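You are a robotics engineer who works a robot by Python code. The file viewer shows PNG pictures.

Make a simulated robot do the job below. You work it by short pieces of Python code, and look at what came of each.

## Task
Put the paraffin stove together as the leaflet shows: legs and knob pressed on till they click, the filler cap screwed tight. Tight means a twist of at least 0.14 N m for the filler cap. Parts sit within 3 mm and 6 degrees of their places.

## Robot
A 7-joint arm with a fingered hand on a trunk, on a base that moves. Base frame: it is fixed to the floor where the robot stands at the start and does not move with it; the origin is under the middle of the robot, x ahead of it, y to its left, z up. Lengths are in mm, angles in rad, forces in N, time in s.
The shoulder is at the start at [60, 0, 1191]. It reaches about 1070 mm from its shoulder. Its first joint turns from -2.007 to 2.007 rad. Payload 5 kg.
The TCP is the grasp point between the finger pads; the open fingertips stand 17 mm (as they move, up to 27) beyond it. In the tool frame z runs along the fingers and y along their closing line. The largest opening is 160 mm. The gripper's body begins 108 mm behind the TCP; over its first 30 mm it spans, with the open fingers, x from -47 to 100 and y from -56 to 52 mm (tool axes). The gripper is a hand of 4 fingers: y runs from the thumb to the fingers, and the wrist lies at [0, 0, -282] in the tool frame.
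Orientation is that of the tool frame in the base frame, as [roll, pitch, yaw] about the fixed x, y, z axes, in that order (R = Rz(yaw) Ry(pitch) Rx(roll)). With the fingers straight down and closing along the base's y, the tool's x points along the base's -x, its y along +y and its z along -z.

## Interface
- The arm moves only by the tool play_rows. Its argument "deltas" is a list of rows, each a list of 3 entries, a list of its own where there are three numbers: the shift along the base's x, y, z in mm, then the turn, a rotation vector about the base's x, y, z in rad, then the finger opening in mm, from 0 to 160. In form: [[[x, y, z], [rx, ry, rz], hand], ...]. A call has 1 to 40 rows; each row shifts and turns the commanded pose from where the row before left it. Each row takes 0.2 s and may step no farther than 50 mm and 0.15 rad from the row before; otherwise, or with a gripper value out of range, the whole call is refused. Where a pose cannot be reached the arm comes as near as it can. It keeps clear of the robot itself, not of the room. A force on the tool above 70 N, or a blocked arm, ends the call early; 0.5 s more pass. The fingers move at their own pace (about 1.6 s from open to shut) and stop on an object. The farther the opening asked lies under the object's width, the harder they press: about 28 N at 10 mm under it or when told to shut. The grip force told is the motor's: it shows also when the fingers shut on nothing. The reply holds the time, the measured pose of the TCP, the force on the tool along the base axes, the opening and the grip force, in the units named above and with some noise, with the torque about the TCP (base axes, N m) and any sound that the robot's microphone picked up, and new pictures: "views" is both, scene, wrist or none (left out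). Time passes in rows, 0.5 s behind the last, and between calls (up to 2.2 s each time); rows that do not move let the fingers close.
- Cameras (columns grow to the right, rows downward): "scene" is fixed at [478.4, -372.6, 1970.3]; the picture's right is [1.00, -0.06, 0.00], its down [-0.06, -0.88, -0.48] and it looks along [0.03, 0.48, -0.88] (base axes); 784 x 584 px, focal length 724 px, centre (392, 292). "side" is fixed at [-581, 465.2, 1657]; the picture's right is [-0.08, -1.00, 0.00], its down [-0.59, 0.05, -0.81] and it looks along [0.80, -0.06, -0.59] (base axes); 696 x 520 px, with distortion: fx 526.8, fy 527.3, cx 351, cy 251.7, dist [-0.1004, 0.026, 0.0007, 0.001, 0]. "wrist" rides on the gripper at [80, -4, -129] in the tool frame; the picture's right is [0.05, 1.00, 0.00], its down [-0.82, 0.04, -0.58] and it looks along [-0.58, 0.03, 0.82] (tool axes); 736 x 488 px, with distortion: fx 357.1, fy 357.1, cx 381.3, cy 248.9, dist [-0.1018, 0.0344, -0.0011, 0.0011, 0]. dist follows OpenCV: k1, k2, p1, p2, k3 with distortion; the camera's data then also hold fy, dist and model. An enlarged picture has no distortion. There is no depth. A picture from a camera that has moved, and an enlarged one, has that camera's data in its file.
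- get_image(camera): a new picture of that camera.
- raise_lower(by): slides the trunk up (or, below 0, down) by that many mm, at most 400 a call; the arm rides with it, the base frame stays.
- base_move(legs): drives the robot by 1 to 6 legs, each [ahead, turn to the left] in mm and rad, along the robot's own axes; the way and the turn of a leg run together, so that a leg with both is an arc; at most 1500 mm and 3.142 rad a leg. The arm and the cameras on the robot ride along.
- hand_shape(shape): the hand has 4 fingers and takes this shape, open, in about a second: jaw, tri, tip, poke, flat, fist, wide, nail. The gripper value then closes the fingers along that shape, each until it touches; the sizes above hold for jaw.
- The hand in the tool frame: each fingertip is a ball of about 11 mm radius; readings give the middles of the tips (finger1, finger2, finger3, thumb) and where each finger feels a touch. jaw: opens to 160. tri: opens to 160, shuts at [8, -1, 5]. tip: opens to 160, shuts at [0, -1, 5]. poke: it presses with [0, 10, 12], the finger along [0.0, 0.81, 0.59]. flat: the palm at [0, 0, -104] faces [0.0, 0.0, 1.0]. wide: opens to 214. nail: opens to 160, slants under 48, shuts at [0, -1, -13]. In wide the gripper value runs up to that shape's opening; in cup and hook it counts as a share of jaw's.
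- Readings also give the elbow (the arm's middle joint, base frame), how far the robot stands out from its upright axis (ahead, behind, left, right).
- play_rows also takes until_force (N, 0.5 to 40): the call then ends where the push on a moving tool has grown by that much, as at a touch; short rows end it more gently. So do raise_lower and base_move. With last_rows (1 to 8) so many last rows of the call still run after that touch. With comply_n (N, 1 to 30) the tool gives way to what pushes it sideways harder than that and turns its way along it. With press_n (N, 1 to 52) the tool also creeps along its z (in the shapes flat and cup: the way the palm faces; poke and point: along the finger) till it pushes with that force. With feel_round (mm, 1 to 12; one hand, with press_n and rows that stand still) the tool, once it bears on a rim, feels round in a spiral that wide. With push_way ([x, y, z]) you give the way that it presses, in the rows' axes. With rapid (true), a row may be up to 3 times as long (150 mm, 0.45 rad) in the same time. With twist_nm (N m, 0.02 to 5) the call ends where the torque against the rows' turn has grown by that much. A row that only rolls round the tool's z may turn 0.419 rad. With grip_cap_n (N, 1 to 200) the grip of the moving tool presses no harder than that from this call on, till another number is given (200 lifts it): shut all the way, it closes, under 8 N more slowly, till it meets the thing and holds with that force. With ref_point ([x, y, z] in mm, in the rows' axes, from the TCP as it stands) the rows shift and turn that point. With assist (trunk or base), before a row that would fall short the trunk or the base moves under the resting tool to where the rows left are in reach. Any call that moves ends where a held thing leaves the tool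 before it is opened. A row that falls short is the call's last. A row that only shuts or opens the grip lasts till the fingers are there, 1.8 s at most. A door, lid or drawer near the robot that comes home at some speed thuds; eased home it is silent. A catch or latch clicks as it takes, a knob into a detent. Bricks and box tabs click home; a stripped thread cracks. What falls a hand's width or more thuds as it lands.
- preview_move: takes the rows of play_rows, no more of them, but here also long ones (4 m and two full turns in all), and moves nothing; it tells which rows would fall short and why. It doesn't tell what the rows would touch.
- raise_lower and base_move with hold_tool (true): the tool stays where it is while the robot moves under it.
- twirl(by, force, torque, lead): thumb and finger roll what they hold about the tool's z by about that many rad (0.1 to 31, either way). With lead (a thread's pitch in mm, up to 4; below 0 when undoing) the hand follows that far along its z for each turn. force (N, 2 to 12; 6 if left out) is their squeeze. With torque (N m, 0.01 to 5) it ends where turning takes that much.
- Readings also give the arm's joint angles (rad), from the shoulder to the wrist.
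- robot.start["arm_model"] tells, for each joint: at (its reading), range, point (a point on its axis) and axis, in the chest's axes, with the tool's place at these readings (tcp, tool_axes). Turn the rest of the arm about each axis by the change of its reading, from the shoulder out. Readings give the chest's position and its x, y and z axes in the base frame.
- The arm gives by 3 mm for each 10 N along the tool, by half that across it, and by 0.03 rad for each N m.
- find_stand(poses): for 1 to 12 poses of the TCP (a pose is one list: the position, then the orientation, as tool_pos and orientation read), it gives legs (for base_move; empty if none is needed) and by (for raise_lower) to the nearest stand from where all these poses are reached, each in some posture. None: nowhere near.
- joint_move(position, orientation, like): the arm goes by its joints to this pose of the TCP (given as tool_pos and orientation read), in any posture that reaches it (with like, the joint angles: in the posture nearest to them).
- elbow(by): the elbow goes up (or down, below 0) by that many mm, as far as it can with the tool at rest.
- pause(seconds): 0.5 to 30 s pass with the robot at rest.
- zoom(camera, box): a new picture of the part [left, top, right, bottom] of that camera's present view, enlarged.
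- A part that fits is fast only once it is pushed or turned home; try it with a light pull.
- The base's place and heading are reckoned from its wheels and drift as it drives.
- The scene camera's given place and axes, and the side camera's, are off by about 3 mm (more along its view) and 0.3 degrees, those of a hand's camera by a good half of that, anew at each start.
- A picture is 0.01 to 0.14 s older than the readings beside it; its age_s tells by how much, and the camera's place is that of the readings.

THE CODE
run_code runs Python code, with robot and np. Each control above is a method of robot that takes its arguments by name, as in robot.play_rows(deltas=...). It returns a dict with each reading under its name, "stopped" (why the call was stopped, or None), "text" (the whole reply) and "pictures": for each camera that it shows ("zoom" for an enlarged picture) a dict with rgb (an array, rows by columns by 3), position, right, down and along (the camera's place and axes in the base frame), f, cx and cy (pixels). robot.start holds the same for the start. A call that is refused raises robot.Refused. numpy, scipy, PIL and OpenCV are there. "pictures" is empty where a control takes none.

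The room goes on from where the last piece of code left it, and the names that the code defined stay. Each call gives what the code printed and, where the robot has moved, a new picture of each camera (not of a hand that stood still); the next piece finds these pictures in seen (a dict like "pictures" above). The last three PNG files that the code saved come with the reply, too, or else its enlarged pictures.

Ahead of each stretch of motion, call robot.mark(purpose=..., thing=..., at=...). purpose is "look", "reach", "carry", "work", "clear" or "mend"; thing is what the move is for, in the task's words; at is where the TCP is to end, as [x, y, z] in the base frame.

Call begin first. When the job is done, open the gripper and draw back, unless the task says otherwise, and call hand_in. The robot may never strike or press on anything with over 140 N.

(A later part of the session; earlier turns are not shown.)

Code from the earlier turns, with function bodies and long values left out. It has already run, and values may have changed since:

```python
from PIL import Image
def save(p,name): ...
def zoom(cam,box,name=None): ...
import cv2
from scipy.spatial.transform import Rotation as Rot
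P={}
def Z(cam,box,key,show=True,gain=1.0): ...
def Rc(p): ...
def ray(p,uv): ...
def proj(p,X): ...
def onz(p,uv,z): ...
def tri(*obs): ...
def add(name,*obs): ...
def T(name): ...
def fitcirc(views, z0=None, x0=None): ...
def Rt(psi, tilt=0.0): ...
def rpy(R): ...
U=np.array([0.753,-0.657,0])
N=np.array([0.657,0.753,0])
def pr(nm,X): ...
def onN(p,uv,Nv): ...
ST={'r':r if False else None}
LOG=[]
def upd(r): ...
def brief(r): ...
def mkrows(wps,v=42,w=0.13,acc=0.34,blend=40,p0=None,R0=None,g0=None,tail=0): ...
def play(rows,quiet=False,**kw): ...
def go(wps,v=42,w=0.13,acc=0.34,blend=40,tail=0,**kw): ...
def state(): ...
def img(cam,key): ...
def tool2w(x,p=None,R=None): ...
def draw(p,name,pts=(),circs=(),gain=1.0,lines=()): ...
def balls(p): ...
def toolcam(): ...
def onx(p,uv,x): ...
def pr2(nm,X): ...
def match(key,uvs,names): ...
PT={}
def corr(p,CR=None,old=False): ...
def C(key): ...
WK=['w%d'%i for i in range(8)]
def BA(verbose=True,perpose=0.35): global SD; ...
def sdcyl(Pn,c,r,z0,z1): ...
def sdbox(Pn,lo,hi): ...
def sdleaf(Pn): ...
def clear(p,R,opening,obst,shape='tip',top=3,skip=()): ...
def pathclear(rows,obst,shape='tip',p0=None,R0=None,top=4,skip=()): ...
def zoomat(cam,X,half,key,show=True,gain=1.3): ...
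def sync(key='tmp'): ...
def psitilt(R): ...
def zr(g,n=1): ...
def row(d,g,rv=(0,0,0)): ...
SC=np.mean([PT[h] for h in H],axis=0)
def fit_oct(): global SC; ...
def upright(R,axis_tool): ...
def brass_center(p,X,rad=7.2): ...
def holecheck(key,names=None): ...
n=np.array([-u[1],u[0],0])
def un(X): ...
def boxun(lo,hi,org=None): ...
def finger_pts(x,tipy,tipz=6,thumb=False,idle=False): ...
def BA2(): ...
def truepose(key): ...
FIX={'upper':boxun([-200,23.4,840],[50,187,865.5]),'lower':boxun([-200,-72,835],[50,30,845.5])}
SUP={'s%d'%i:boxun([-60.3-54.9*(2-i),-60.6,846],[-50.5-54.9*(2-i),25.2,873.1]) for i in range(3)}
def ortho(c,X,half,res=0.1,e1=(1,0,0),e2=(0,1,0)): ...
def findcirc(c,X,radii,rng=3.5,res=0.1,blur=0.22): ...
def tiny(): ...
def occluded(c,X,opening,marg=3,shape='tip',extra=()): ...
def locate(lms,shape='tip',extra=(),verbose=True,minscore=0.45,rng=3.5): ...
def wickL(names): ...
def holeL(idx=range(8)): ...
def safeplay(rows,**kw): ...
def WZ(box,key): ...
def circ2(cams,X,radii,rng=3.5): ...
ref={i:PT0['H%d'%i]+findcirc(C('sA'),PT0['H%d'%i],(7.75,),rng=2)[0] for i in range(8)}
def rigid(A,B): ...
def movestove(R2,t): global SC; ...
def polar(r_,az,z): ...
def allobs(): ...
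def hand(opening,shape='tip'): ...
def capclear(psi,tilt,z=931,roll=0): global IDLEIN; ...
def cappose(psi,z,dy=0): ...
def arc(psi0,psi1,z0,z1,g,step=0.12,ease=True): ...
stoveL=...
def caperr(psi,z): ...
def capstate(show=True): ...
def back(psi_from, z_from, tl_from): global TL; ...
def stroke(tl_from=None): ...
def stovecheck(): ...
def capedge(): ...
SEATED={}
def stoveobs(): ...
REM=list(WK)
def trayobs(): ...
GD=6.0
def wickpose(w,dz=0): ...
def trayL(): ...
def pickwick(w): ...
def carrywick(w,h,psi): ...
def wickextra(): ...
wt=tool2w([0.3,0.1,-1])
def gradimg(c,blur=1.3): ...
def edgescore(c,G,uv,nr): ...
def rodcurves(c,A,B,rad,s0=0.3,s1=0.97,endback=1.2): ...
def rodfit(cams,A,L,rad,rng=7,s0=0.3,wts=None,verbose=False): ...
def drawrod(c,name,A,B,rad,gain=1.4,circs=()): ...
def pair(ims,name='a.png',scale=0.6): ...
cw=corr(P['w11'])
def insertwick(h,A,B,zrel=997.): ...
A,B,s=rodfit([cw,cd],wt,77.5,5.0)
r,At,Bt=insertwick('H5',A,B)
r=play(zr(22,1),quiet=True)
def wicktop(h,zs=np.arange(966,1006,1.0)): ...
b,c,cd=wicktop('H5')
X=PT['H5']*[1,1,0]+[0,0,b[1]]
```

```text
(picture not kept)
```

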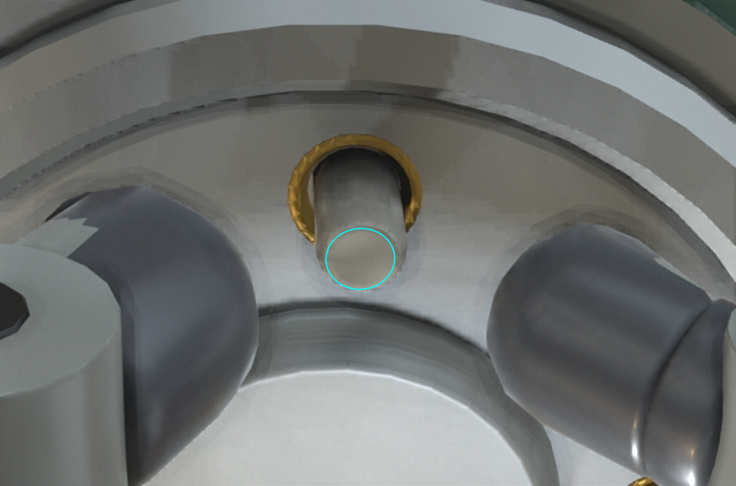

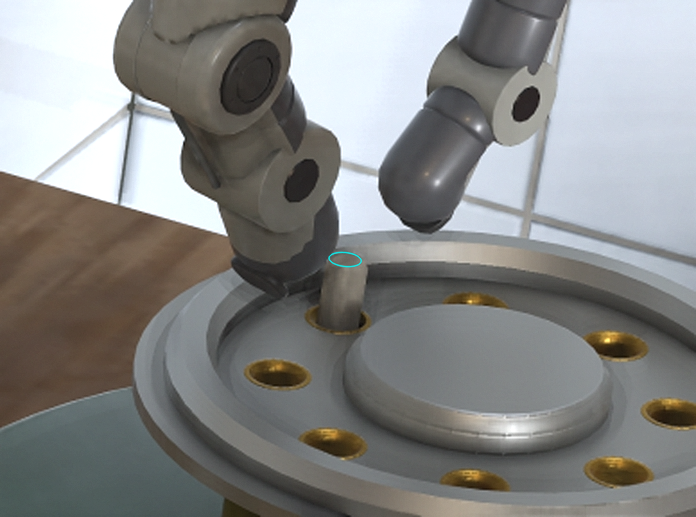

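```python
SEATED['H5']=980.
def rolled(R,deg): return R@Rot.from_euler('x',deg,degrees=True).as_matrix()
ROLL=-2.3; RW=rolled(Rt(-125),ROLL); print(RW[:,2],RW[:,1])
PINW=np.array([0.1,0.2,5.])
def wickL(names): return {w:(PT[w]-[0,0,0.4],(3.6,4.8)) for w in names}
def carrywick(w,h,psi):
    REM.remove(w); p0=ST['p'].copy(); R0=ST['R']; Rh=rolled(Rt(psi),ROLL)
    hv=PT[h]*[1,1,0]+[0,0,1047]-Rh@PINW*[1,1,0]
    d=(hv-p0)*[1,1,0]; dn=d/np.linalg.norm(d)
    Rm=Rot.from_rotvec(Rot.from_matrix(Rh@R0.T).as_rotvec()*0.15).as_matrix()@R0
    rows=mkrows([(p0+[0,0,66],R0),(p0+dn*35+[0,0,135],Rm),(hv-dn*12+[0,0,27],Rh),(hv,Rh)],v=45,blend=28,acc=0.3)
    # check the hanging wick too
    p=p0.copy(); worst=99; ob=allobs()
    for d_,_,_ in rows:
        for k_ in range(4):
            p=p+np.array(d_)/4
            if p[2]>p0[2]+30:
                Pn=np.array([p+[0,0,-z] for z in (20,40,60,72)]); worst=min(worst,min(((o(Pn) if callable(o) else sdcyl(Pn,*o))-5).min() for nm,o in ob.items() if nm not in('upper','ridge','boss','plate') or (nm!='upper' and np.hypot(*(p-hv)[:2])>3)))
    pc_=pathclear(rows,ob,top=1)
    robot.mark(purpose='carry',thing='wick',at=[float(hv[0]),float(hv[1]),1001.])
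    r=safeplay(rows,quiet=True); print(' carry',len(rows),pc_,'wick',round(worst,1),'w',r['grip_width'],'ff',r['finger_force'])
    return hv,r
def reachwick(w):
    p0=ST['p'].copy(); t1=wickpose(w,25); d=(t1-p0)*[1,1,0]; dn=d/np.linalg.norm(d)
    rows=mkrows([(p0+[0,0,22]+dn*8,ST['R'],22),(t1+[0,0,75]-dn*25-n*8,RW,22),(t1,RW,22)],v=45,blend=30,acc=0.3)
    pc_=pathclear(rows+[row([0,0,-25],22)],{k_:v for k_,v in allobs().items() if k_!=w},top=2); print(w,'reach',len(rows),pc_)
    assert pc_[0][0]>1.5 or pc_[0][1]==0
    robot.mark(purpose='reach',thing='wick',at=[float(x) for x in wickpose(w)])
    r=safeplay(rows,quiet=True); assert r and not r['stopped']
    k_=locate(trayL(),verbose=False); e=ST['p']-t1; c=WZ([320,150,445,250],'w11'); d,s=findcirc(c,PT[w]-[0,0,0.4],(3.6,4.8),rng=2); print(' hover',k_,e.round(1),'target',d[:2],round(s,2))
    assert k_>=2 and np.abs(e).max()<5 and np.abs(d).max()<1.3
def dowick(w,h,psi):
    reachwick(w); r=pickwick(w); assert 3<r['grip_width']<10.5
    hv,r=carrywick(w,h,psi); assert not r['stopped'] and r['grip_width']>2.5
    L=stoveL(); L.update({'t'+x:(PT[x]*[1,1,0]+[0,0,979.6],(3.6,4.8)) for x in SEATED})
    k_=locate(L,extra=wickextra(),verbose=False); wt=tool2w(PINW)+[0,0,GD]
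    cw=WZ([320,130,445,250],'w11'); zoomat('side',wt-[0,0,40],32,'d7',show=False); cd=C('d7')
    A,B,s=rodfit([cw,cd],wt,77.5,5.0); IMS.append(np.hstack([drawrod(cw,'',A,B,5)[:,200:540],drawrod(cd,'',A,B,5)[:486,200:500]]))
    print(' hover',k_,(ST['p']-hv).round(1),'A',(A-PT[h]).round(1),'B',(B-PT[h]).round(1),s)
    assert k_>=3 and min(s[0],s[1])>0.4 and np.hypot(*(B-PT[h])[:2])<7 and B[2]-PT[h][2]>1
    r,At,Bt=insertwick(h,A,B,1002.); assert r['tool_pos'][2]<1015
    robot.mark(purpose='clear',thing='wick',at=[float(x) for x in ST['p']+[0,0,20]])
    r=play(zr(22,1),quiet=True); locate(stoveL(),verbose=False); SEATED[h]=980.
    b,c,cd=wicktop(h,np.arange(972,1010,2.0)); print(' seated',b,r.get('heard'))
    return b
def insertwick(h,A,B,zrel=1002.):
    At=ST['R'].T@(A-ST['p']); Bt=ST['R'].T@(B-ST['p']); Rn=upright(ST['R'],At-Bt)
    p1=PT[h]+[0,0,1.5]-Rn@Bt; p2=p1.copy(); p2[2]=zrel
    rows=mkrows([(p1,Rn)],v=4,w=0.03,acc=1.0)+mkrows([(p2,Rn)],v=5,acc=1.5,p0=p1,R0=Rn)
    r=play(rows,until_force=4,quiet=True)
    print(' insert',h,r['tool_pos'],'F',r['contact_force'],'w',r['grip_width'],'ff',r['finger_force'],bool(r['stopped']))
    return r,At,Bt
IMS=[]
try:
    for w,h,psi in [('w3','H1',-150),('w6','H3',-150)]:
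        b=dowick(w,h,psi); assert abs(b[1]-980)<=2.1
finally:
    if IMS: pair(IMS,scale=0.7)
```

```text
[ 0.03 -0.02 -1.  ] [ 0.82 -0.57  0.04]
w3 reach 12 [(10.6, 12, 'th', 'w2'), (12.0, 0, 'f2', 'wickH5')]
 hover 2 [-2.4  0.2  0. ] target [0.7 0.4] 0.4
pick w3 w 7.0 ff 9.2 F [-0.3, -0.4, -0.6] [0.4, 12.8, 6.9] [-0.8, -15.0, 4.1] [None, [1.4, 5.2, 4.5], None, [1.1, -5.1, 4.4]]
  err [ 0.03 -0.93 -0.83]
 carry 13 [(17.6, 0, 'th', 'w2')] wick 8.4 w 7.0 ff 9.0
 hover 7 [1.9 1.  0.6] A [ 2.5  0.1 83.8] B [0.3 1.8 7.3] [0.71 0.71 0.66 0.57 0.56 0.02]
 insert H1 [664.4, -56.4, 1003.2] F [-0.2, 0.0, -0.7] w 7.0 ff 8.7 False
 seated (0.7420662492513657, np.float64(980.0)) None
w6 reach 12 [(10.7, 12, 'th', 'w5'), (14.2, 0, 'f2', 'wickH1')]
 hover 7 [ 0.5 -0.6 -2.6] target [0.3 0.5] 0.47
pick w6 w 7.5 ff 9.4 F [-0.1, 0.3, 0.1] [0.6, 12.9, 5.9] [-1.0, -14.9, 2.9] [None, [-0.1, 5.0, 6.4], None, [0.1, -5.2, 3.8]]
  err [-0.32  1.05  1.93]
 carry 15 [(19.0, 0, 'th', 'w5')] wick 8.6 w 7.5 ff 9.2
 hover 7 [0.2 0.3 0.4] A [ 0.4 -0.3 83.6] B [-2.9  1.8  6. ] [0.77 0.84 0.74 0.67 0.69 0.4 ]
 insert H3 [722.5, -74.9, 1001.2] F [0.0, 0.7, 0.0] w 7.5 ff 9.3 False
 seated (0.7486845552921295, np.float64(980.0)) None
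at 305 s; pictures: scene, wrist, side, t.png, a.png
```

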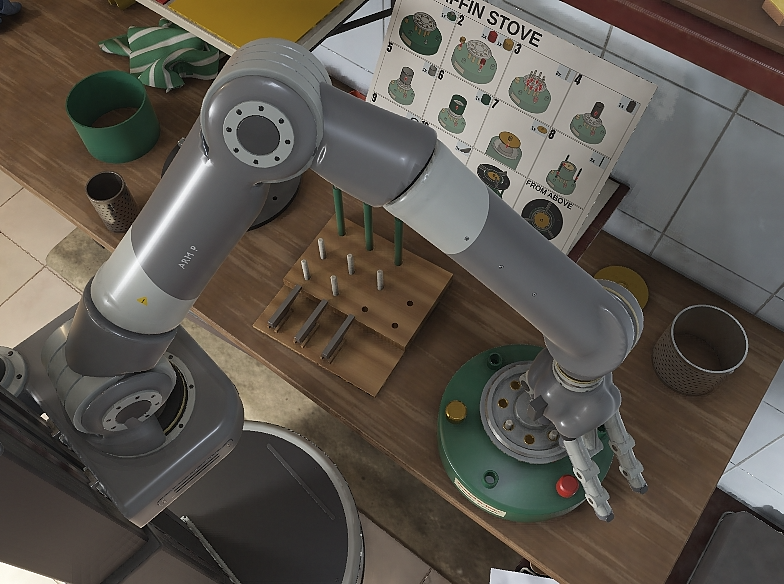

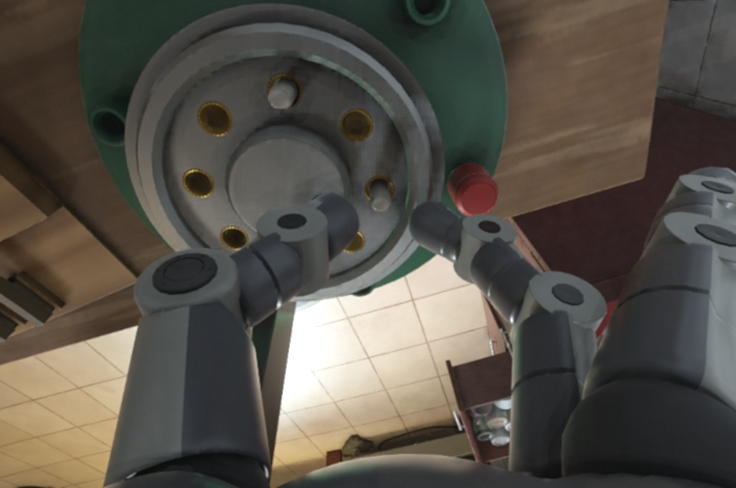

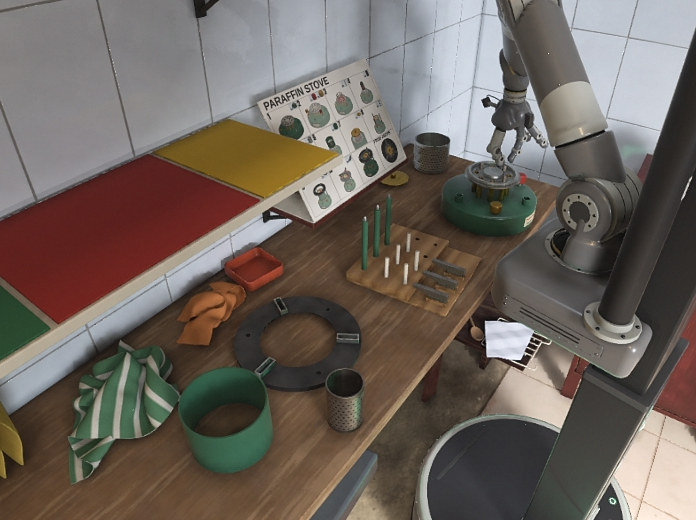

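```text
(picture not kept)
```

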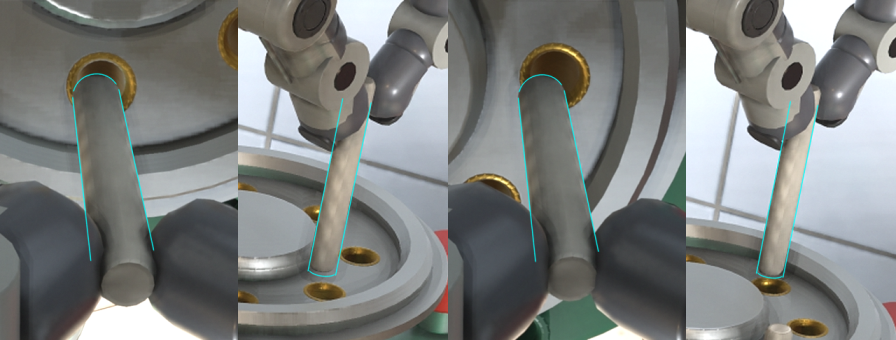

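```python
zoomat('scene',PT['w2'],65,'s14',show=False)
for w in ['w3','w6','w7']:
    X=PT[w]*[1,1,0]+[0,0,865.3]; b=max((findcirc(C('s14'),X,(r_,),rng=2)[1],r_) for r_ in np.arange(5,7,0.15)); print(w,b,findcirc(C('s14'),X,(b[1],),rng=2)[0])
RH_=b[1]
def trayL():
    L=wickL(REM)
    for w in WK:
        if w not in REM: L['hole'+w]=(np.array([PT[w][0],PT[w][1],865.3]),(RH_,))
    return L
_loc=locate
def locate(lms,**kw):
    kw.setdefault('minscore',0.38); return _loc(lms,**kw)
IMS=[]
try:
    for w,h,psi in [('w2','H7',-150),('w5','H4',-135),('w1','H0',-135)]:
        b=dowick(w,h,psi); assert abs(b[1]-980)<=2.1
finally:
    if IMS: pair(IMS,scale=0.55)
```

```text
w3 (0.9415789246559143, np.float64(5.600000000000001)) [ 0.2 -0.3  0. ]
w6 (0.940708577632904, np.float64(5.600000000000001)) [-0.2 -0.3  0. ]
w7 (0.0, np.float64(6.950000000000005)) [-2. -2.  0.]
w2 reach 14 [(10.8, 14, 'th', 'w1'), (11.3, 0, 'th', 'boss')]
 hover 3 [-0.8 -0.3 -0.5] target [0.2 0.3] 0.44
pick w2 w 7.4 ff 9.4 F [-0.4, -0.3, -0.1] [0.0, 11.0, 5.8] [-0.1, -16.6, 4.3] [None, [0.7, 3.0, 6.1], None, [0.5, -7.4, 4.5]]
  err [ 0.34 -0.07 -0.84]
 carry 13 [(16.8, 0, 'palm', 'leg2')] wick 8.8 w 7.4 ff 9.4
 hover 9 [-0.5  0.4  1.3] A [-0.9  1.2 84.5] B [-2.6  1.4  6.4] [0.81 0.84 0.71 0.54 0.61 0.38]
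t 316.2 pos [683.4, 4.2, 1038.0] psi -150.0 z [ 0.04 -0.04 -1.  ] F [-0.5, -0.6, 1.1] M [-0.03, -0.01, -0.02] w 7.5 ff 9.0 stop stopped in row 6: the force on the tool changed by as much as was asked; the commanded pose now lies on the row's line, as far along as the tool got
    fingertips: [[29.8, 95.4, 4.1], [0.0, 11.0, 5.8], [-30.2, 94.4, 5.1], [-0.1, -17.2, 2.7]]
    touch: [-, [-0.4, 2.6, 4.7], -, [0.5, -6.1, 3.4]]
    joint angles: [-0.08, 0.496, -0.852, 1.899, 0.143, 1.051, 0.497]
    joints allow a turn about the tool's z of: [4.014, -4.014]
    stops so far: 1
    stopped in row 6: the force on the tool changed by as much as was asked; the commanded pose now lies on the row's line, as far along as the tool got
 insert H7 [683.4, 4.2, 1038.0] F [-0.5, -0.6, 1.1] w 7.5 ff 9.0 True
Traceback (most recent call last):
  File "code77", line 17, in <module>
    b=dowick(w,h,psi); assert abs(b[1]-980)<=2.1
  File "code76", line 42, in dowick
    r,At,Bt=insertwick(h,A,B,1002.); assert r['tool_pos'][2]<1015
                                            ^^^^^^^^^^^^^^^^^^^^^
AssertionError
at 316 s; pictures: scene, wrist, side, t.png, a.png
```

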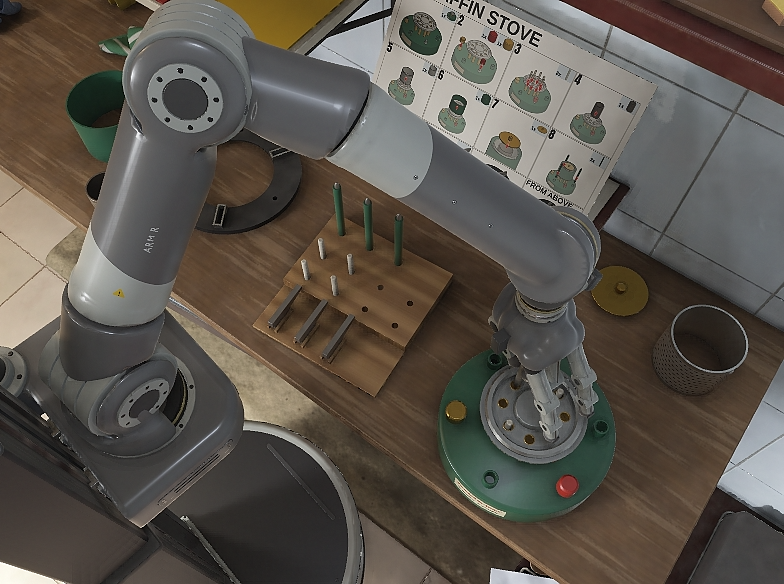

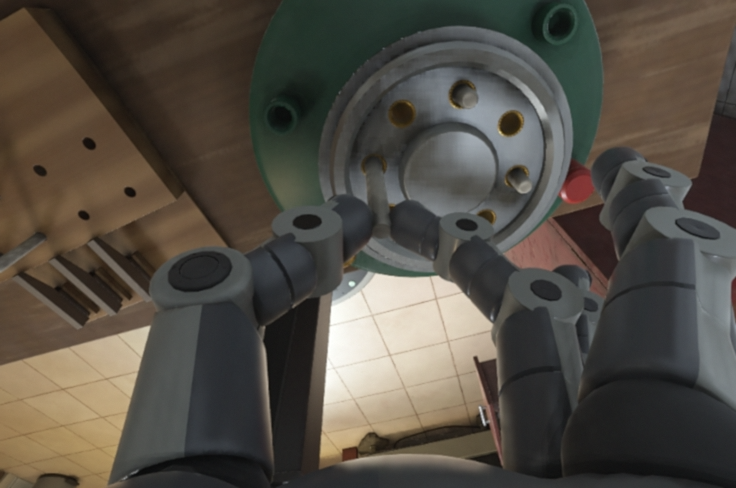

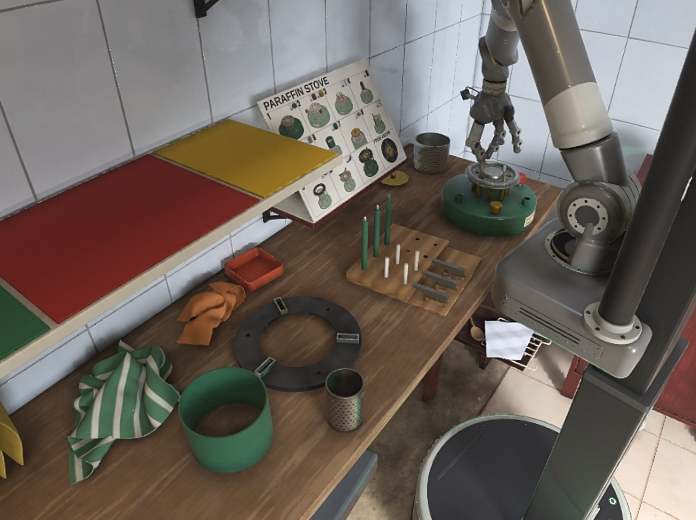

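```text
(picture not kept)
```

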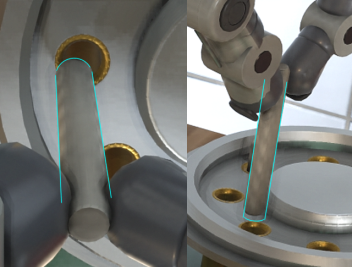

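```python
RH_=5.6
def wickL2():
    L=stoveL(); L.update({'t'+x:(PT[x]*[1,1,0]+[0,0,979.6],(3.6,4.8)) for x in SEATED}); return L
def measwick(h,L_=77.5,show=True):
    k_=locate(wickL2(),extra=wickextra(),verbose=False); wt=tool2w(PINW)+[0,0,GD]
    cw=WZ([320,130,445,250],'w11'); zoomat('side',wt-[0,0,40],32,'d7',show=False); cd=C('d7')
    A,B,s=rodfit([cw,cd],wt,L_,5.0,rng=9); print(k_,'A',(A-PT[h]).round(1),'B',(B-PT[h]).round(1),s)
    if show: pair([drawrod(cw,'',A,B,5)[:,150:590],drawrod(cd,'',A,B,5)[:486,150:550]],scale=1)
    return A,B
A,B=measwick('H7',73)
```

```text
8 A [ 0.3 -0.4 74.7] B [ 1.   1.5 -0.4] [0.72 0.76 0.63 0.61 0.62 0.64]
at 316 s; pictures: t.png, a.png
```

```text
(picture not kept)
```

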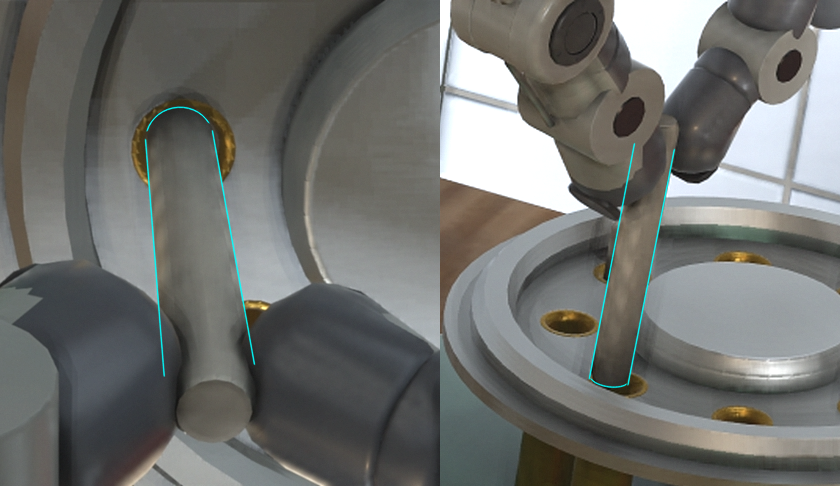

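```python
def retrywick(h,B,zrel=1002.):
    e=(B-PT[h])*[1,1,0]*1.15
    robot.mark(purpose='mend',thing='wick',at=[float(PT[h][0]),float(PT[h][1]),zrel])
    p1=ST['p']-e+[0,0,1.5]; p2=p1.copy(); p2[2]=zrel
    rows=[row([0,0,1.5],0),row(-e,0)]+mkrows([(p2,ST['R'])],v=5,acc=0.6,p0=p1)
    r=play(rows,until_force=4,quiet=True); print(' retry',h,r['tool_pos'],'F',r['contact_force'],bool(r['stopped'])); return r
def releasewick(h):
    robot.mark(purpose='clear',thing='wick',at=[float(x) for x in ST['p']+[0,0,20]])
    r=play(zr(22,1),quiet=True); locate(stoveL(),verbose=False); SEATED[h]=980.
    b,c,cd=wicktop(h,np.arange(972,1010,2.0)); print(' seated',b,r.get('heard')); return b
r=retrywick('H7',B)
if r['tool_pos'][2]<1015: releasewick('H7')
else: A,B=measwick('H7',73)
```

```text
retry H7 [682.4, 3.0, 999.8] F [0.1, 1.0, 0.1] False
 seated (0.5945998430252075, np.float64(980.0)) None
at 321 s; pictures: scene, wrist, side, t.png
```

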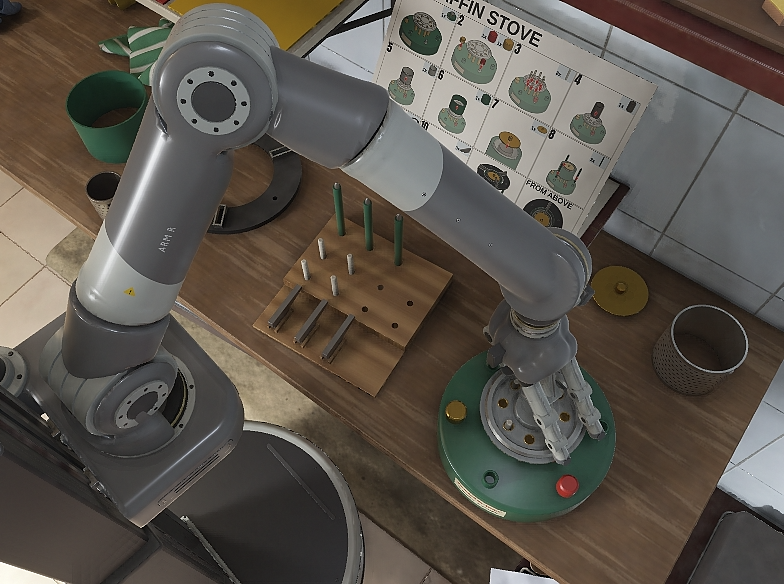

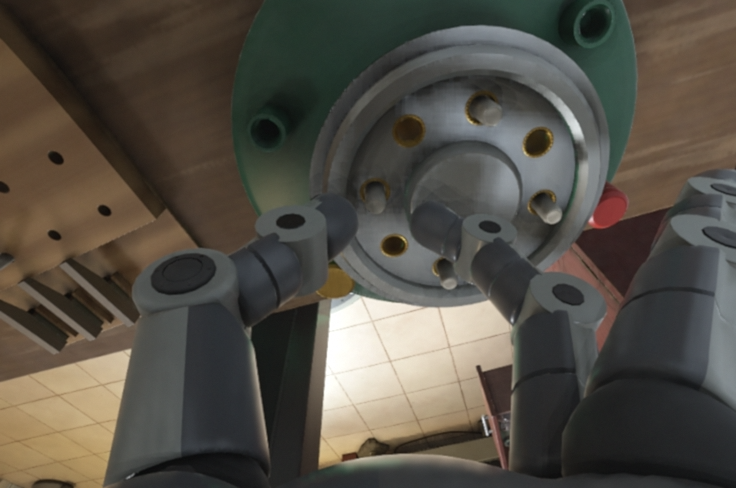

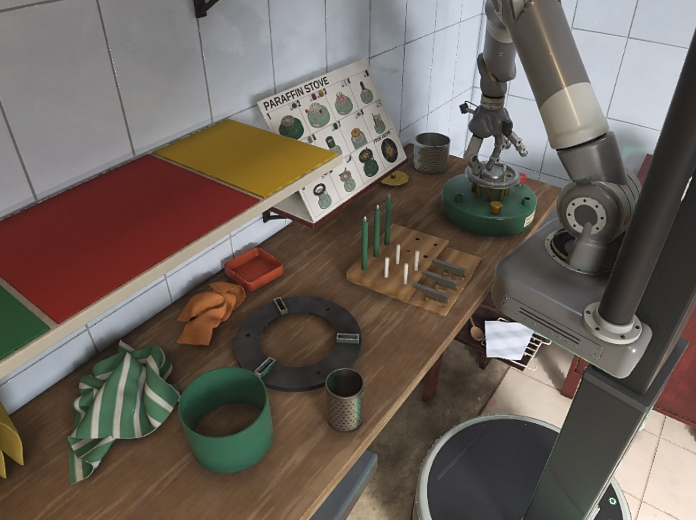

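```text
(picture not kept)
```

```python
ROLL=-4.2
def dowick(w,h,psi):
    reachwick(w); r=pickwick(w); assert 3<r['grip_width']<10.5
    hv,r=carrywick(w,h,psi); assert not r['stopped'] and r['grip_width']>2.5
    A,B=measwick(h,show=False); assert np.hypot(*(B-PT[h])[:2])<7 and B[2]-PT[h][2]>1
    if np.hypot(*(B-PT[h])[:2])>1.3:
        At=ST['R'].T@(A-ST['p']); Bt=ST['R'].T@(B-ST['p']); Rn=upright(ST['R'],At-Bt) if np.hypot(*(A-B)[:2])>1.8 else ST['R']
        play(mkrows([(PT[h]+[0,0,3.5]-Rn@Bt,Rn)],v=4,w=0.03,acc=1.0),quiet=True); A,B=measwick(h,show=False)
        assert np.hypot(*(B-PT[h])[:2])<4
    IMS.append(np.hstack([drawrod(corr(P['w11']),'',A,B,5)[:,200:540],drawrod(C('d7'),'',A,B,5)[:486,200:500]]))
    eb=(B-PT[h])*[1,1,0]; ea=(A-PT[h])*[1,1,0]; p0=ST['p'].copy(); p1=p0-eb-[0,0,B[2]-PT[h][2]-2]; p2=p0-0.3*eb-0.7*ea; p2[2]=1002.5
    rows=[row(p1-p0,0),row([0,0,-2],0),row([0,0,-4],0)]+mkrows([(p2,ST['R'])],v=5,acc=2,p0=p1-[0,0,6])
    r=play(rows,until_force=4,quiet=True); print(' insert',h,r['tool_pos'],'F',r['contact_force'],bool(r['stopped']))
    if r['tool_pos'][2]>1015:
        A,B=measwick(h,73,show=False); assert np.hypot(*(B-PT[h])[:2])<4; r=retrywick(h,B)
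    assert r['tool_pos'][2]<1015
    return releasewick(h)
IMS=[]
try:
    for w,h,psi in [('w5','H4',-135),('w1','H0',-135)]:
        b=dowick(w,h,psi); assert abs(b[1]-980)<=2.1
finally:
    if IMS: pair(IMS,scale=0.55)
```

```text
w5 reach 13 [(10.6, 13, 'th', 'w4'), (11.6, 0, 'th', 'wickH7')]
 hover 8 [ 0.2 -0.9 -0.8] target [0.3 0.8] 0.42
pick w5 w 5.3 ff 8.3 F [-0.4, -0.2, 0.2] [0.1, 11.7, 5.7] [0.9, -15.9, 4.1] [None, [1.0, 4.2, 5.5], None, [0.6, -5.9, 5.3]]
  err [ 0.4  -0.01  2.35]
 carry 16 [(20.2, 0, 'cam', 'leg1')] wick 8.9 w 4.6 ff 8.8
8 A [-0.4 -1.4 82.2] B [ 0.5 -1.7  5.8] [0.85 0.83 0.68 0.75 0.74 0.51]
8 A [-1.1  0.9 79.8] B [-0.5 -0.2  2.1] [0.84 0.84 0.56 0.7  0.73 0.33]
 insert H4 [746.8, -48.4, 1001.9] F [-0.2, 0.6, -0.1] False
 seated (0.47918127849698067, np.float64(980.0)) None
w1 reach 15 [(9.5, 15, 'f1', 'leg2'), (10.8, 15, 'th', 'w0')]
 hover 6 [-1.  -1.  -0.3] target [0.4 0.6] 0.46
pick w1 w 5.6 ff 8.9 F [-0.4, 0.0, -0.6] [-0.6, 13.3, 6.0] [-0.5, -15.8, 4.3] [None, [0.4, 5.8, 6.5], None, [-0.2, -4.7, 4.7]]
  err [-0.38  0.49 -1.2 ]
 carry 15 [(9.1, 0, 'f1', 'leg2')] wick 8.3 w 5.5 ff 9.1
12 A [ 0.7  2.7 85.4] B [0.6 1.7 8.7] [0.84 0.81 0.73 0.54 0.7  0.58]
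11 A [ 0.  -0.6 79.5] B [-0.1 -2.   2.1] [0.82 0.78 0.67 0.57 0.53 0.24]
 insert H0 [659.9, -20.1, 1002.4] F [-0.6, -0.4, 0.3] False
 seated (0.4585991967469454, np.float64(980.0)) None
at 350 s; pictures: scene, wrist, side, t.png, a.png
```

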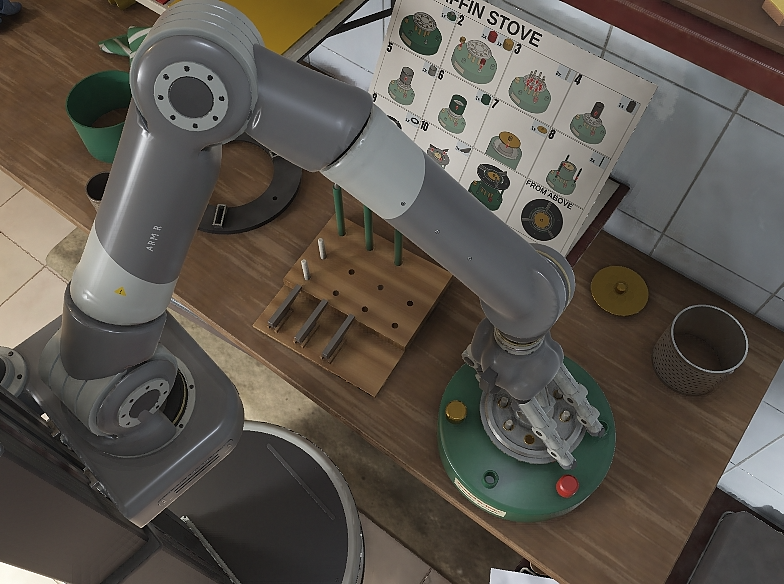

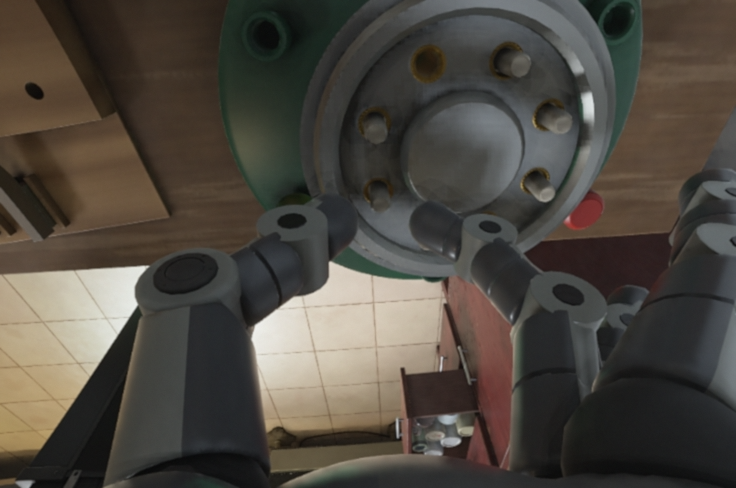

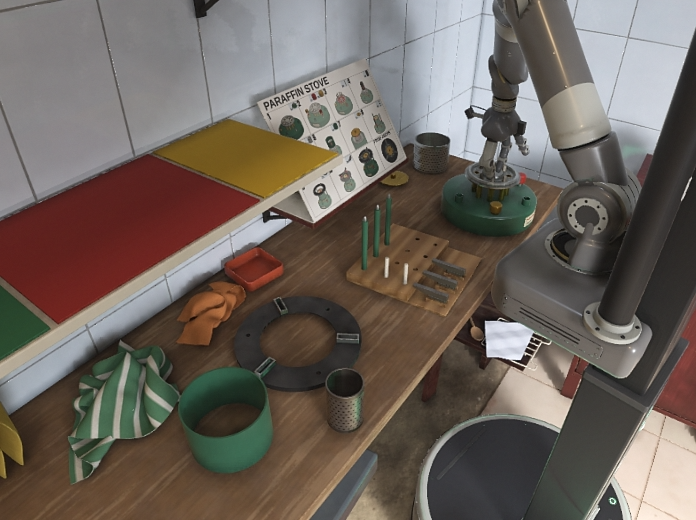

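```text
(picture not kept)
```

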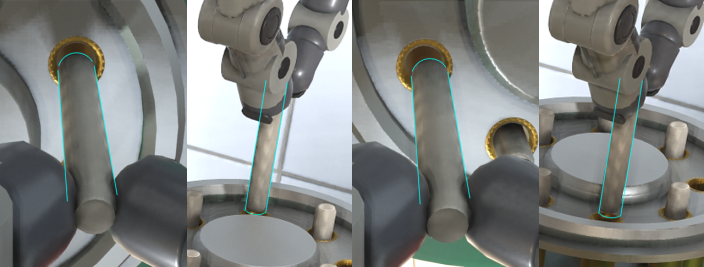

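```python
IMS=[]
try:
    for w,h,psi in [('w4','H6',-160),('w0','H2',-160)]:
        b=dowick(w,h,psi); assert abs(b[1]-980)<=2.1
finally:
    if IMS: pair(IMS,scale=0.4)
q=zoomat('side',SC+[0,0,5],40,'d7',show=False); draw(C('d7'),'b.png',circs=[(PT[h]*[1,1,0]+[0,0,980],3.7) for h in SEATED],gain=1.3)
```

```text
w4 reach 14 [(14.1, 0, 'f2', 'wickH0'), (14.9, 0, 'th', 'ridge')]
 hover 8 [-1.1 -0.8 -1.9] target [-0.1  0.3] 0.44
pick w4 w 7.1 ff 8.8 F [-0.7, 0.1, -1.3] [-0.5, 12.8, 5.7] [0.3, -14.8, 4.2] [None, [0.9, 5.3, 5.4], None, [0.9, -5.0, 3.4]]
  err [-0.06 -0.06  2.51]
 carry 16 [(21.0, 0, 'cam', 'leg0')] wick 8.9 w 7.4 ff 9.3
8 A [ 2.3 -0.7 83.3] B [ 2.  -0.9  6.3] [0.54 0.84 0.75 0.76 0.76 0.77]
9 A [ 0.1  0.6 79.9] B [1.8 0.8 2.1] [0.63 0.76 0.73 0.64 0.76 0.3 ]
 insert H6 [715.3, 9.1, 1002.2] F [-0.8, -0.1, -0.1] False
 seated (0.8285572528839111, np.float64(980.0)) None
w0 reach 15 [(9.5, 15, 'f1', 'leg1'), (11.5, 14, 'f1', 'leg2')]
 hover 7 [-1.9 -2.8 -0.2] target [0.5 0.4] 0.48
pick w0 w 7.1 ff 8.3 F [0.7, 0.0, 0.6] [0.1, 12.3, 6.8] [0.1, -16.3, 3.0] [None, [-1.6, 4.2, 5.6], None, [-1.6, -6.0, 4.1]]
  err [0.84 1.73 2.08]
 carry 17 [(7.7, 0, 'f1', 'leg1')] wick 9.1 w 6.6 ff 9.2
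14 A [-2.3  1.2 80.4] B [-3.5 -0.3  3.2] [0.72 0.66 0.67 0.76 0.67 0.03]
13 A [ 0.7  0.1 81.7] B [ 0.6 -0.2  3.9] [0.81 0.62 0.64 0.77 0.64 0.56]
 insert H2 [691.7, -77.8, 1002.6] F [0.5, -0.4, 0.1] False
 seated (0.8806943297386169, np.float64(980.0)) None
at 379 s; pictures: scene, wrist, side, t.png, a.png, b.png
```

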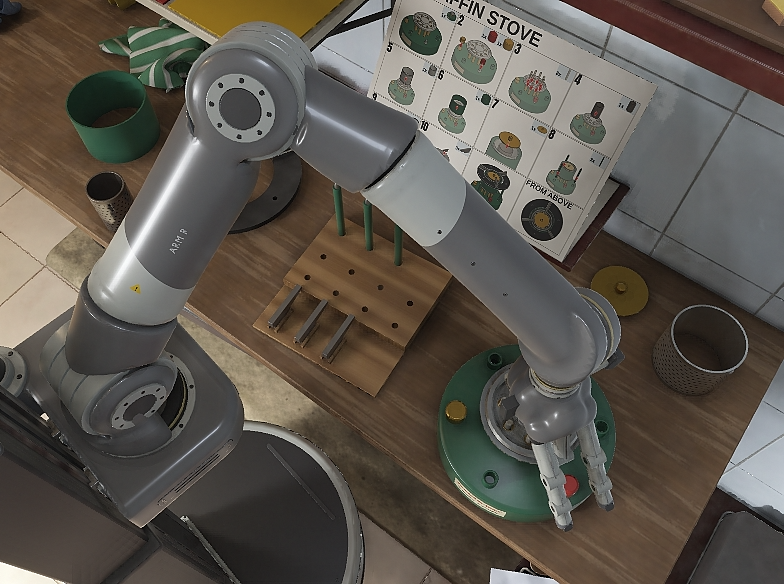

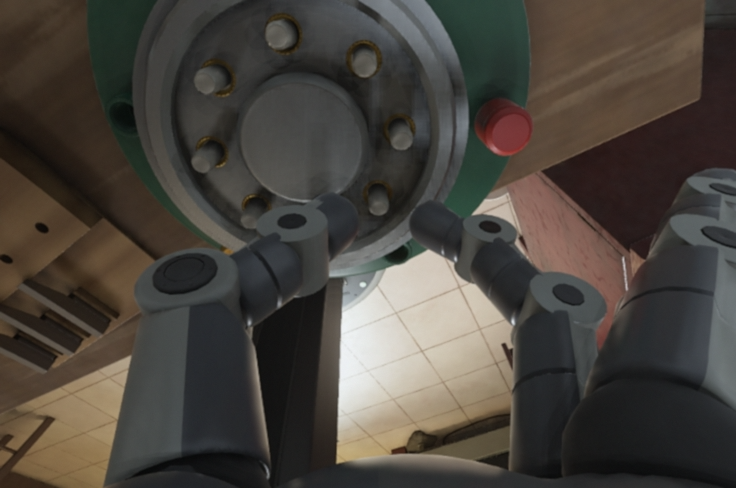

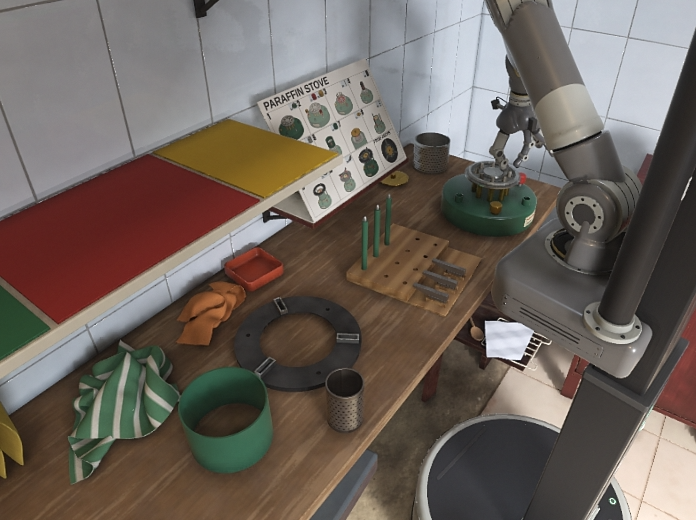

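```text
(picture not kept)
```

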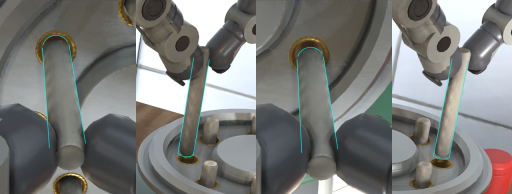

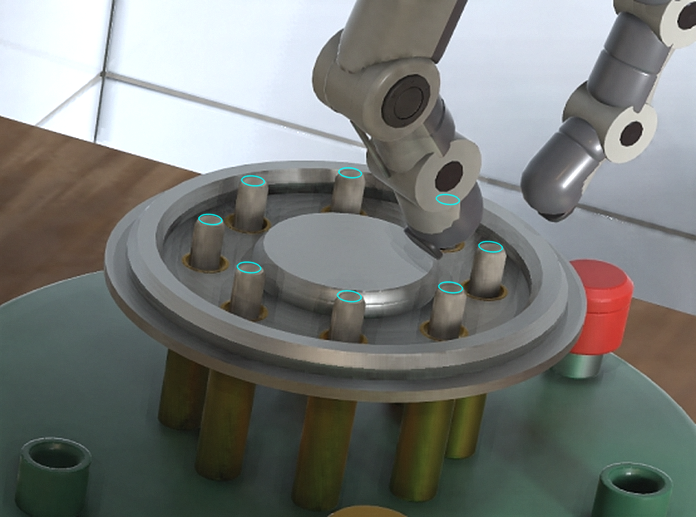

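```python
def fitring(cams,X,radii,dzs=np.arange(-4,4.1,1.0),rng=4,res=0.2):
    X=np.array(X,float); obs=[]
    for it in range(2):
        obs=[];sc=[]
        for c in cams:
            d,s=findcirc(c,X,radii,rng=rng,res=res,blur=0.3); obs.append((c,proj(c,X+d))); sc.append(round(s,2))
        X,e=tri(*obs)
    return X,e,sc
def radscan(c,X,rs,res=0.2):
    sc=[findcirc(c,X,(r_,),rng=0.5,res=res,blur=0.25)[1] for r_ in rs]
    return [(round(float(rs[i]),2),round(sc[i],2)) for i in range(1,len(rs)-1) if sc[i]>sc[i-1] and sc[i]>=sc[i+1] and sc[i]>0.3]
cs=lambda *k_:[C(x) for x in k_]
for nm,views,pts in [('green',('sH','dH'),([(214,142),(360,27),(477,100),(320,221),(240,192),(440,180),(260,70)],[(33,240),(205,96),(332,190),(150,335),(75,310),(285,278),(80,145)])),
  ('inner',('sH','dH'),([(278,415),(352,357),(406,400),(332,459)],[(518,145),(582,96),(645,147),(582,197)])),
  ('outer',('sF','dF'),([(397,315),(520,212),(697,372),(575,479)],[(311,123),(412,82),(544,135),(440,177)])),
  ('ringc',('sG','dG'),([(70,315),(420,42),(702,265),(360,543)],[(54,270),(360,37),(648,222),(325,467)]))]:
    v,e=fitcirc([(C(k_),p_) for k_,p_ in zip(views,pts)]); print(nm,v,round(e,2))
    X,e,sc=fitring(cs(*views),v[:3],(v[3],),rng=2); PT[nm]=X; print('  ',X,e,sc,radscan(C(views[0]),X,np.arange(v[3]-6,v[3]+2,0.25)))
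SCa=np.mean([ref[i] for i in range(8)],axis=0)
for z in (964.8,971,972,973,974): print(z,radscan(C('sA'),[SCa[0],SCa[1],z],np.concatenate([np.arange(24,34,0.25),np.arange(57,82,0.25)])))
q=zoomat('side',SC+[-60,0,0],20,'d7',show=False); draw(C('d7'),'b.png',circs=[(SC+[0,0,0],79),(SC+[0,0,0],70.5),(SC+[0,0,7.5],64),(SC+[0,0,7.5],68),(SC+[0,0,9.2],27.5),(SC,30)],gain=1.3)
```

```text
green [ -2.99 639.92 938.96  74.51] 1.07
   [ -4.26 639.76 939.87] [0.26, 0.26] [0.73, 0.71] [(71.76, 0.82), (74.76, 0.79)]
inner [ 19.54 432.82 939.82  33.94] 0.26
   [ 19.36 432.82 939.84] [0.26, 0.26] [0.77, 0.76] [(30.94, 0.9), (31.94, 0.66), (32.94, 0.66), (33.94, 0.76)]
outer [1002.66   74.57  940.03   59.03] 0.28
   [1002.57   74.48  939.93] [0.04, 0.04] [0.96, 0.83] [(56.03, 0.95), (59.03, 0.94)]
ringc [221.34 518.73 852.11 134.98] 0.19
   [221.31 518.72 851.92] [0.0, 0.0] [0.72, 0.59] [(134.73, 0.72)]
964.8 [(29.75, 0.62), (30.5, 0.65), (59.5, 0.62), (60.5, 0.63), (66.0, 0.31), (70.75, 0.54), (71.75, 0.67), (78.0, 0.91), (78.5, 0.81)]
971 [(27.5, 0.82), (28.75, 0.6), (30.5, 0.59), (32.5, 0.32), (59.5, 0.78), (62.5, 0.77), (68.5, 0.74), (71.0, 0.63), (73.75, 0.37), (74.5, 0.38), (75.75, 0.39), (76.5, 0.34)]
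972 [(27.5, 0.84), (29.75, 0.53), (30.5, 0.49), (32.5, 0.35), (33.5, 0.31), (58.75, 0.5), (59.5, 0.58), (62.5, 0.81), (68.5, 0.78), (70.75, 0.44), (71.5, 0.51), (73.5, 0.44), (74.0, 0.44), (75.5, 0.37)]
973 [(27.5, 0.84), (29.75, 0.53), (30.5, 0.41), (31.25, 0.4), (32.75, 0.37), (58.75, 0.49), (59.75, 0.32), (60.25, 0.31), (62.5, 0.8), (68.5, 0.77), (69.5, 0.35), (71.5, 0.48), (73.5, 0.49), (74.0, 0.45), (75.5, 0.3)]
974 [(27.5, 0.84), (29.5, 0.47), (30.75, 0.38), (31.5, 0.38), (32.75, 0.38), (58.0, 0.44), (58.5, 0.42), (62.25, 0.78), (68.25, 0.75), (71.75, 0.42), (72.25, 0.4), (73.25, 0.52), (74.0, 0.45)]
at 379 s; pictures: b.png
```

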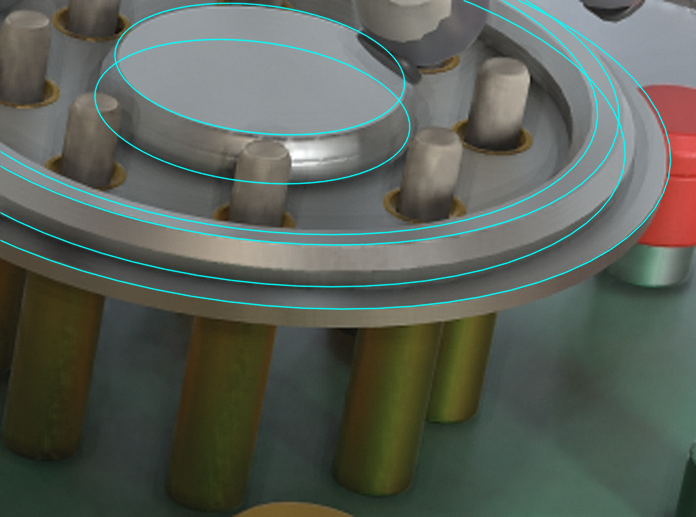

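```python
PT['green']=np.array([-4.2,639.8,939.9])
TUBES={'inner':34,'green':74.9,'outer':59}
EXTRA={}
def allobs():
    o=trayobs();o.update(stoveobs());o.update(FIX);o.update(SUP);o.update({k_:(PT[k_],r_,840,940) for k_,r_ in TUBES.items()});o.update(EXTRA);return o
EXTRA['ring']=(PT['ringc'],135,840,865); EXTRA['spr']=(PT['spr'],51,840,865)
def UN(a,b,z): return U*a+N*b+np.array([0,0,z])
PINJ=np.array([0,-0.3,5.]); Ri=Rt(-55); pi_=PT['inner']+[0,0,-18]-Ri@PINJ
p0=ST['p'].copy()
rows=mkrows([(p0+[-8,8,48],Rt(-158),30),(UN(330,430,1055),Rt(-135),60),(UN(20,400,1040),Rt(-90),85),(pi_+[0,0,62],Ri,92)],v=48,blend=110,acc=0.3)
print(len(rows),pathclear(rows,allobs(),top=5))
robot.mark(purpose='reach',thing='inner burner tube',at=[float(x) for x in pi_])
r=safeplay(rows)
r=upd(robot.hand_shape(shape='jaw')); ST['g']=160; brief(r)
k_=locate({'inner':(PT['inner'],(31,34)),'green':(PT['green'],(71.8,74.8)),'rh2':(PT['rh2'],(4.3,))},shape='jaw'); print(ST['p']-pi_)
```

```text
22 [(12.0, 0, 'th', 'wickH1'), (12.8, 0, 'th', 'boss'), (15.4, 0, 'f2', 'wickH2'), (15.5, 0, 'th', 'wickH2'), (15.8, 0, 'th', 'ridge')]
t 384.2 pos [19.5, 431.0, 988.5] psi -55.0 z [-0. -0. -1.] F [0.2, 0.2, 0.2] M [0.01, 0.0, 0.0] w 90.5 ff 0.0 stop None
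    fingertips: [[30.3, 123.1, -13.0], [0.1, 55.8, 7.4], [-30.1, 124.6, -15.2], [0.5, -57.9, 4.1]]
    joint angles: [-1.417, 0.421, -0.272, 1.983, -0.07, 0.887, 0.908]
    joints allow a turn about the tool's z of: [2.443, -4.538]
    stops so far: 1
t 385.2 pos [19.9, 430.7, 988.6] psi -55.2 z [-0. -0. -1.] F [0.0, -0.3, 0.2] M [0.01, 0.01, -0.02] w 159.9 ff 0.0 stop None
    fingertips: [[30.3, 92.3, 5.8], [0.6, 88.1, 6.5], [-29.5, 91.0, 6.0], [-0.5, -90.4, 5.2]]
    joint angles: [-1.415, 0.419, -0.272, 1.984, -0.068, 0.885, 0.908]
    stops so far: 1
locate [-0.65  0.21 -0.36  0.17  0.6   0.06] [('rh2', 0.88, 0.04)]
[-0.88 -1.38 62.1 ]
at 385 s; pictures: scene, wrist, side, t.png
```

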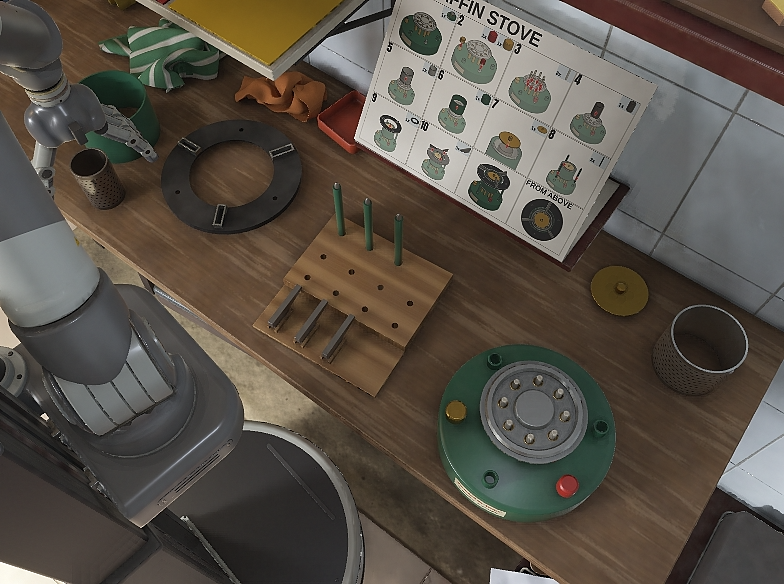

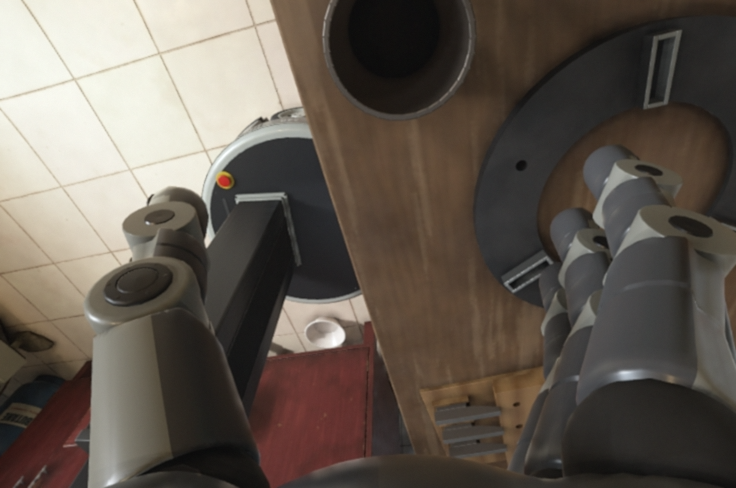

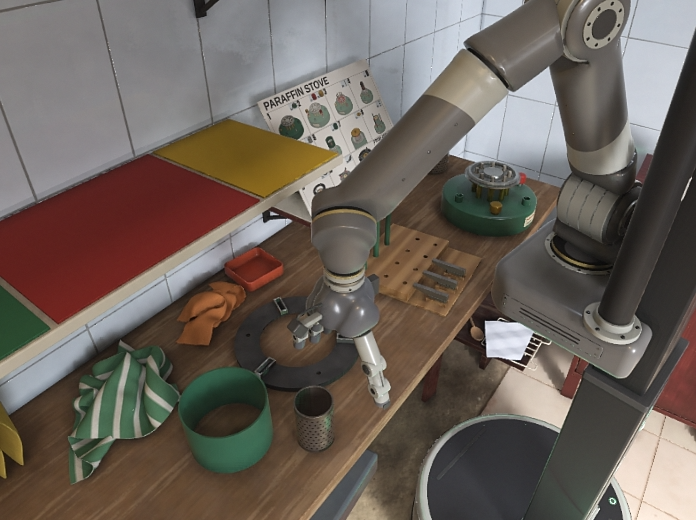

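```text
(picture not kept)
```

```python
print(np.round(p0[2]+np.cumsum([r_[0][2] for r_ in rows]),0)); print([l for l in LOG[-2].split('\n') if 'heard' in l or 'touch' in l or 'stop' in l])
X0,e=tri((C('S0'),(89,162)),(C('D0'),(313,401))); print(X0,e)
zoomat('scene',X0-[0,0,30],65,'sI',show=False); zoomat('side',X0-[0,0,40],58,'dI',show=False)
old=PT['inner'].copy(); X,e,sc=fitring(cs('sI','dI'),[X0[0],X0[1],940],(31,34),rng=7); print(X,e,sc,'moved',X-old); PT['inner']=X
zoomat('side',PT['green'],75,'dI2',show=False); print('green',findcirc(C('dI2'),PT['green'],(71.8,74.8),rng=4,res=0.2))
zoomat('scene',PT['ringc'],85,'sI2',show=False); print('ring',[findcirc(C('sI2'),PT[h_],(4.3,),rng=4) for h_ in ('rh0','rh1','rh2')]); print('stove',stovecheck())
draw(C('dI'),'a.png',circs=[(X,34),(X-[0,0,100],34),(old-[0,0,100],34)],gain=1.3)
c=WZ([300,0,560,200],'w11'); print(findcirc(c,X,(31,34),rng=4,res=0.2))
```

```text
[1010. 1030. 1051. 1052. 1053. 1054. 1054. 1053. 1051. 1049. 1047. 1045. 1041. 1037. 1031. 1024. 1015. 1008. 1000.  993.  990.  989.]
['stops so far: 1']
[-15.58 488.86 939.89] [0.35, 0.35]
[-16.29 488.12 939.97] [0.2, 0.2] [0.81, 0.82] moved [-35.66  55.3    0.13]
green (array([ 0. , -0.2,  0. ]), 0.8257246017456055)
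ring [(array([ 0.6, -0.3,  0. ]), 0.6679044961929321), (array([ 0.7, -0.5,  0. ]), 0.707003116607666), (array([-0.3,  0.2,  0. ]), 0.7114793062210083)]
stove [-0.05 -0.7 ]
(array([0.4, 0.2, 0. ]), 0.5899432897567749)
at 385 s; pictures: a.png
```

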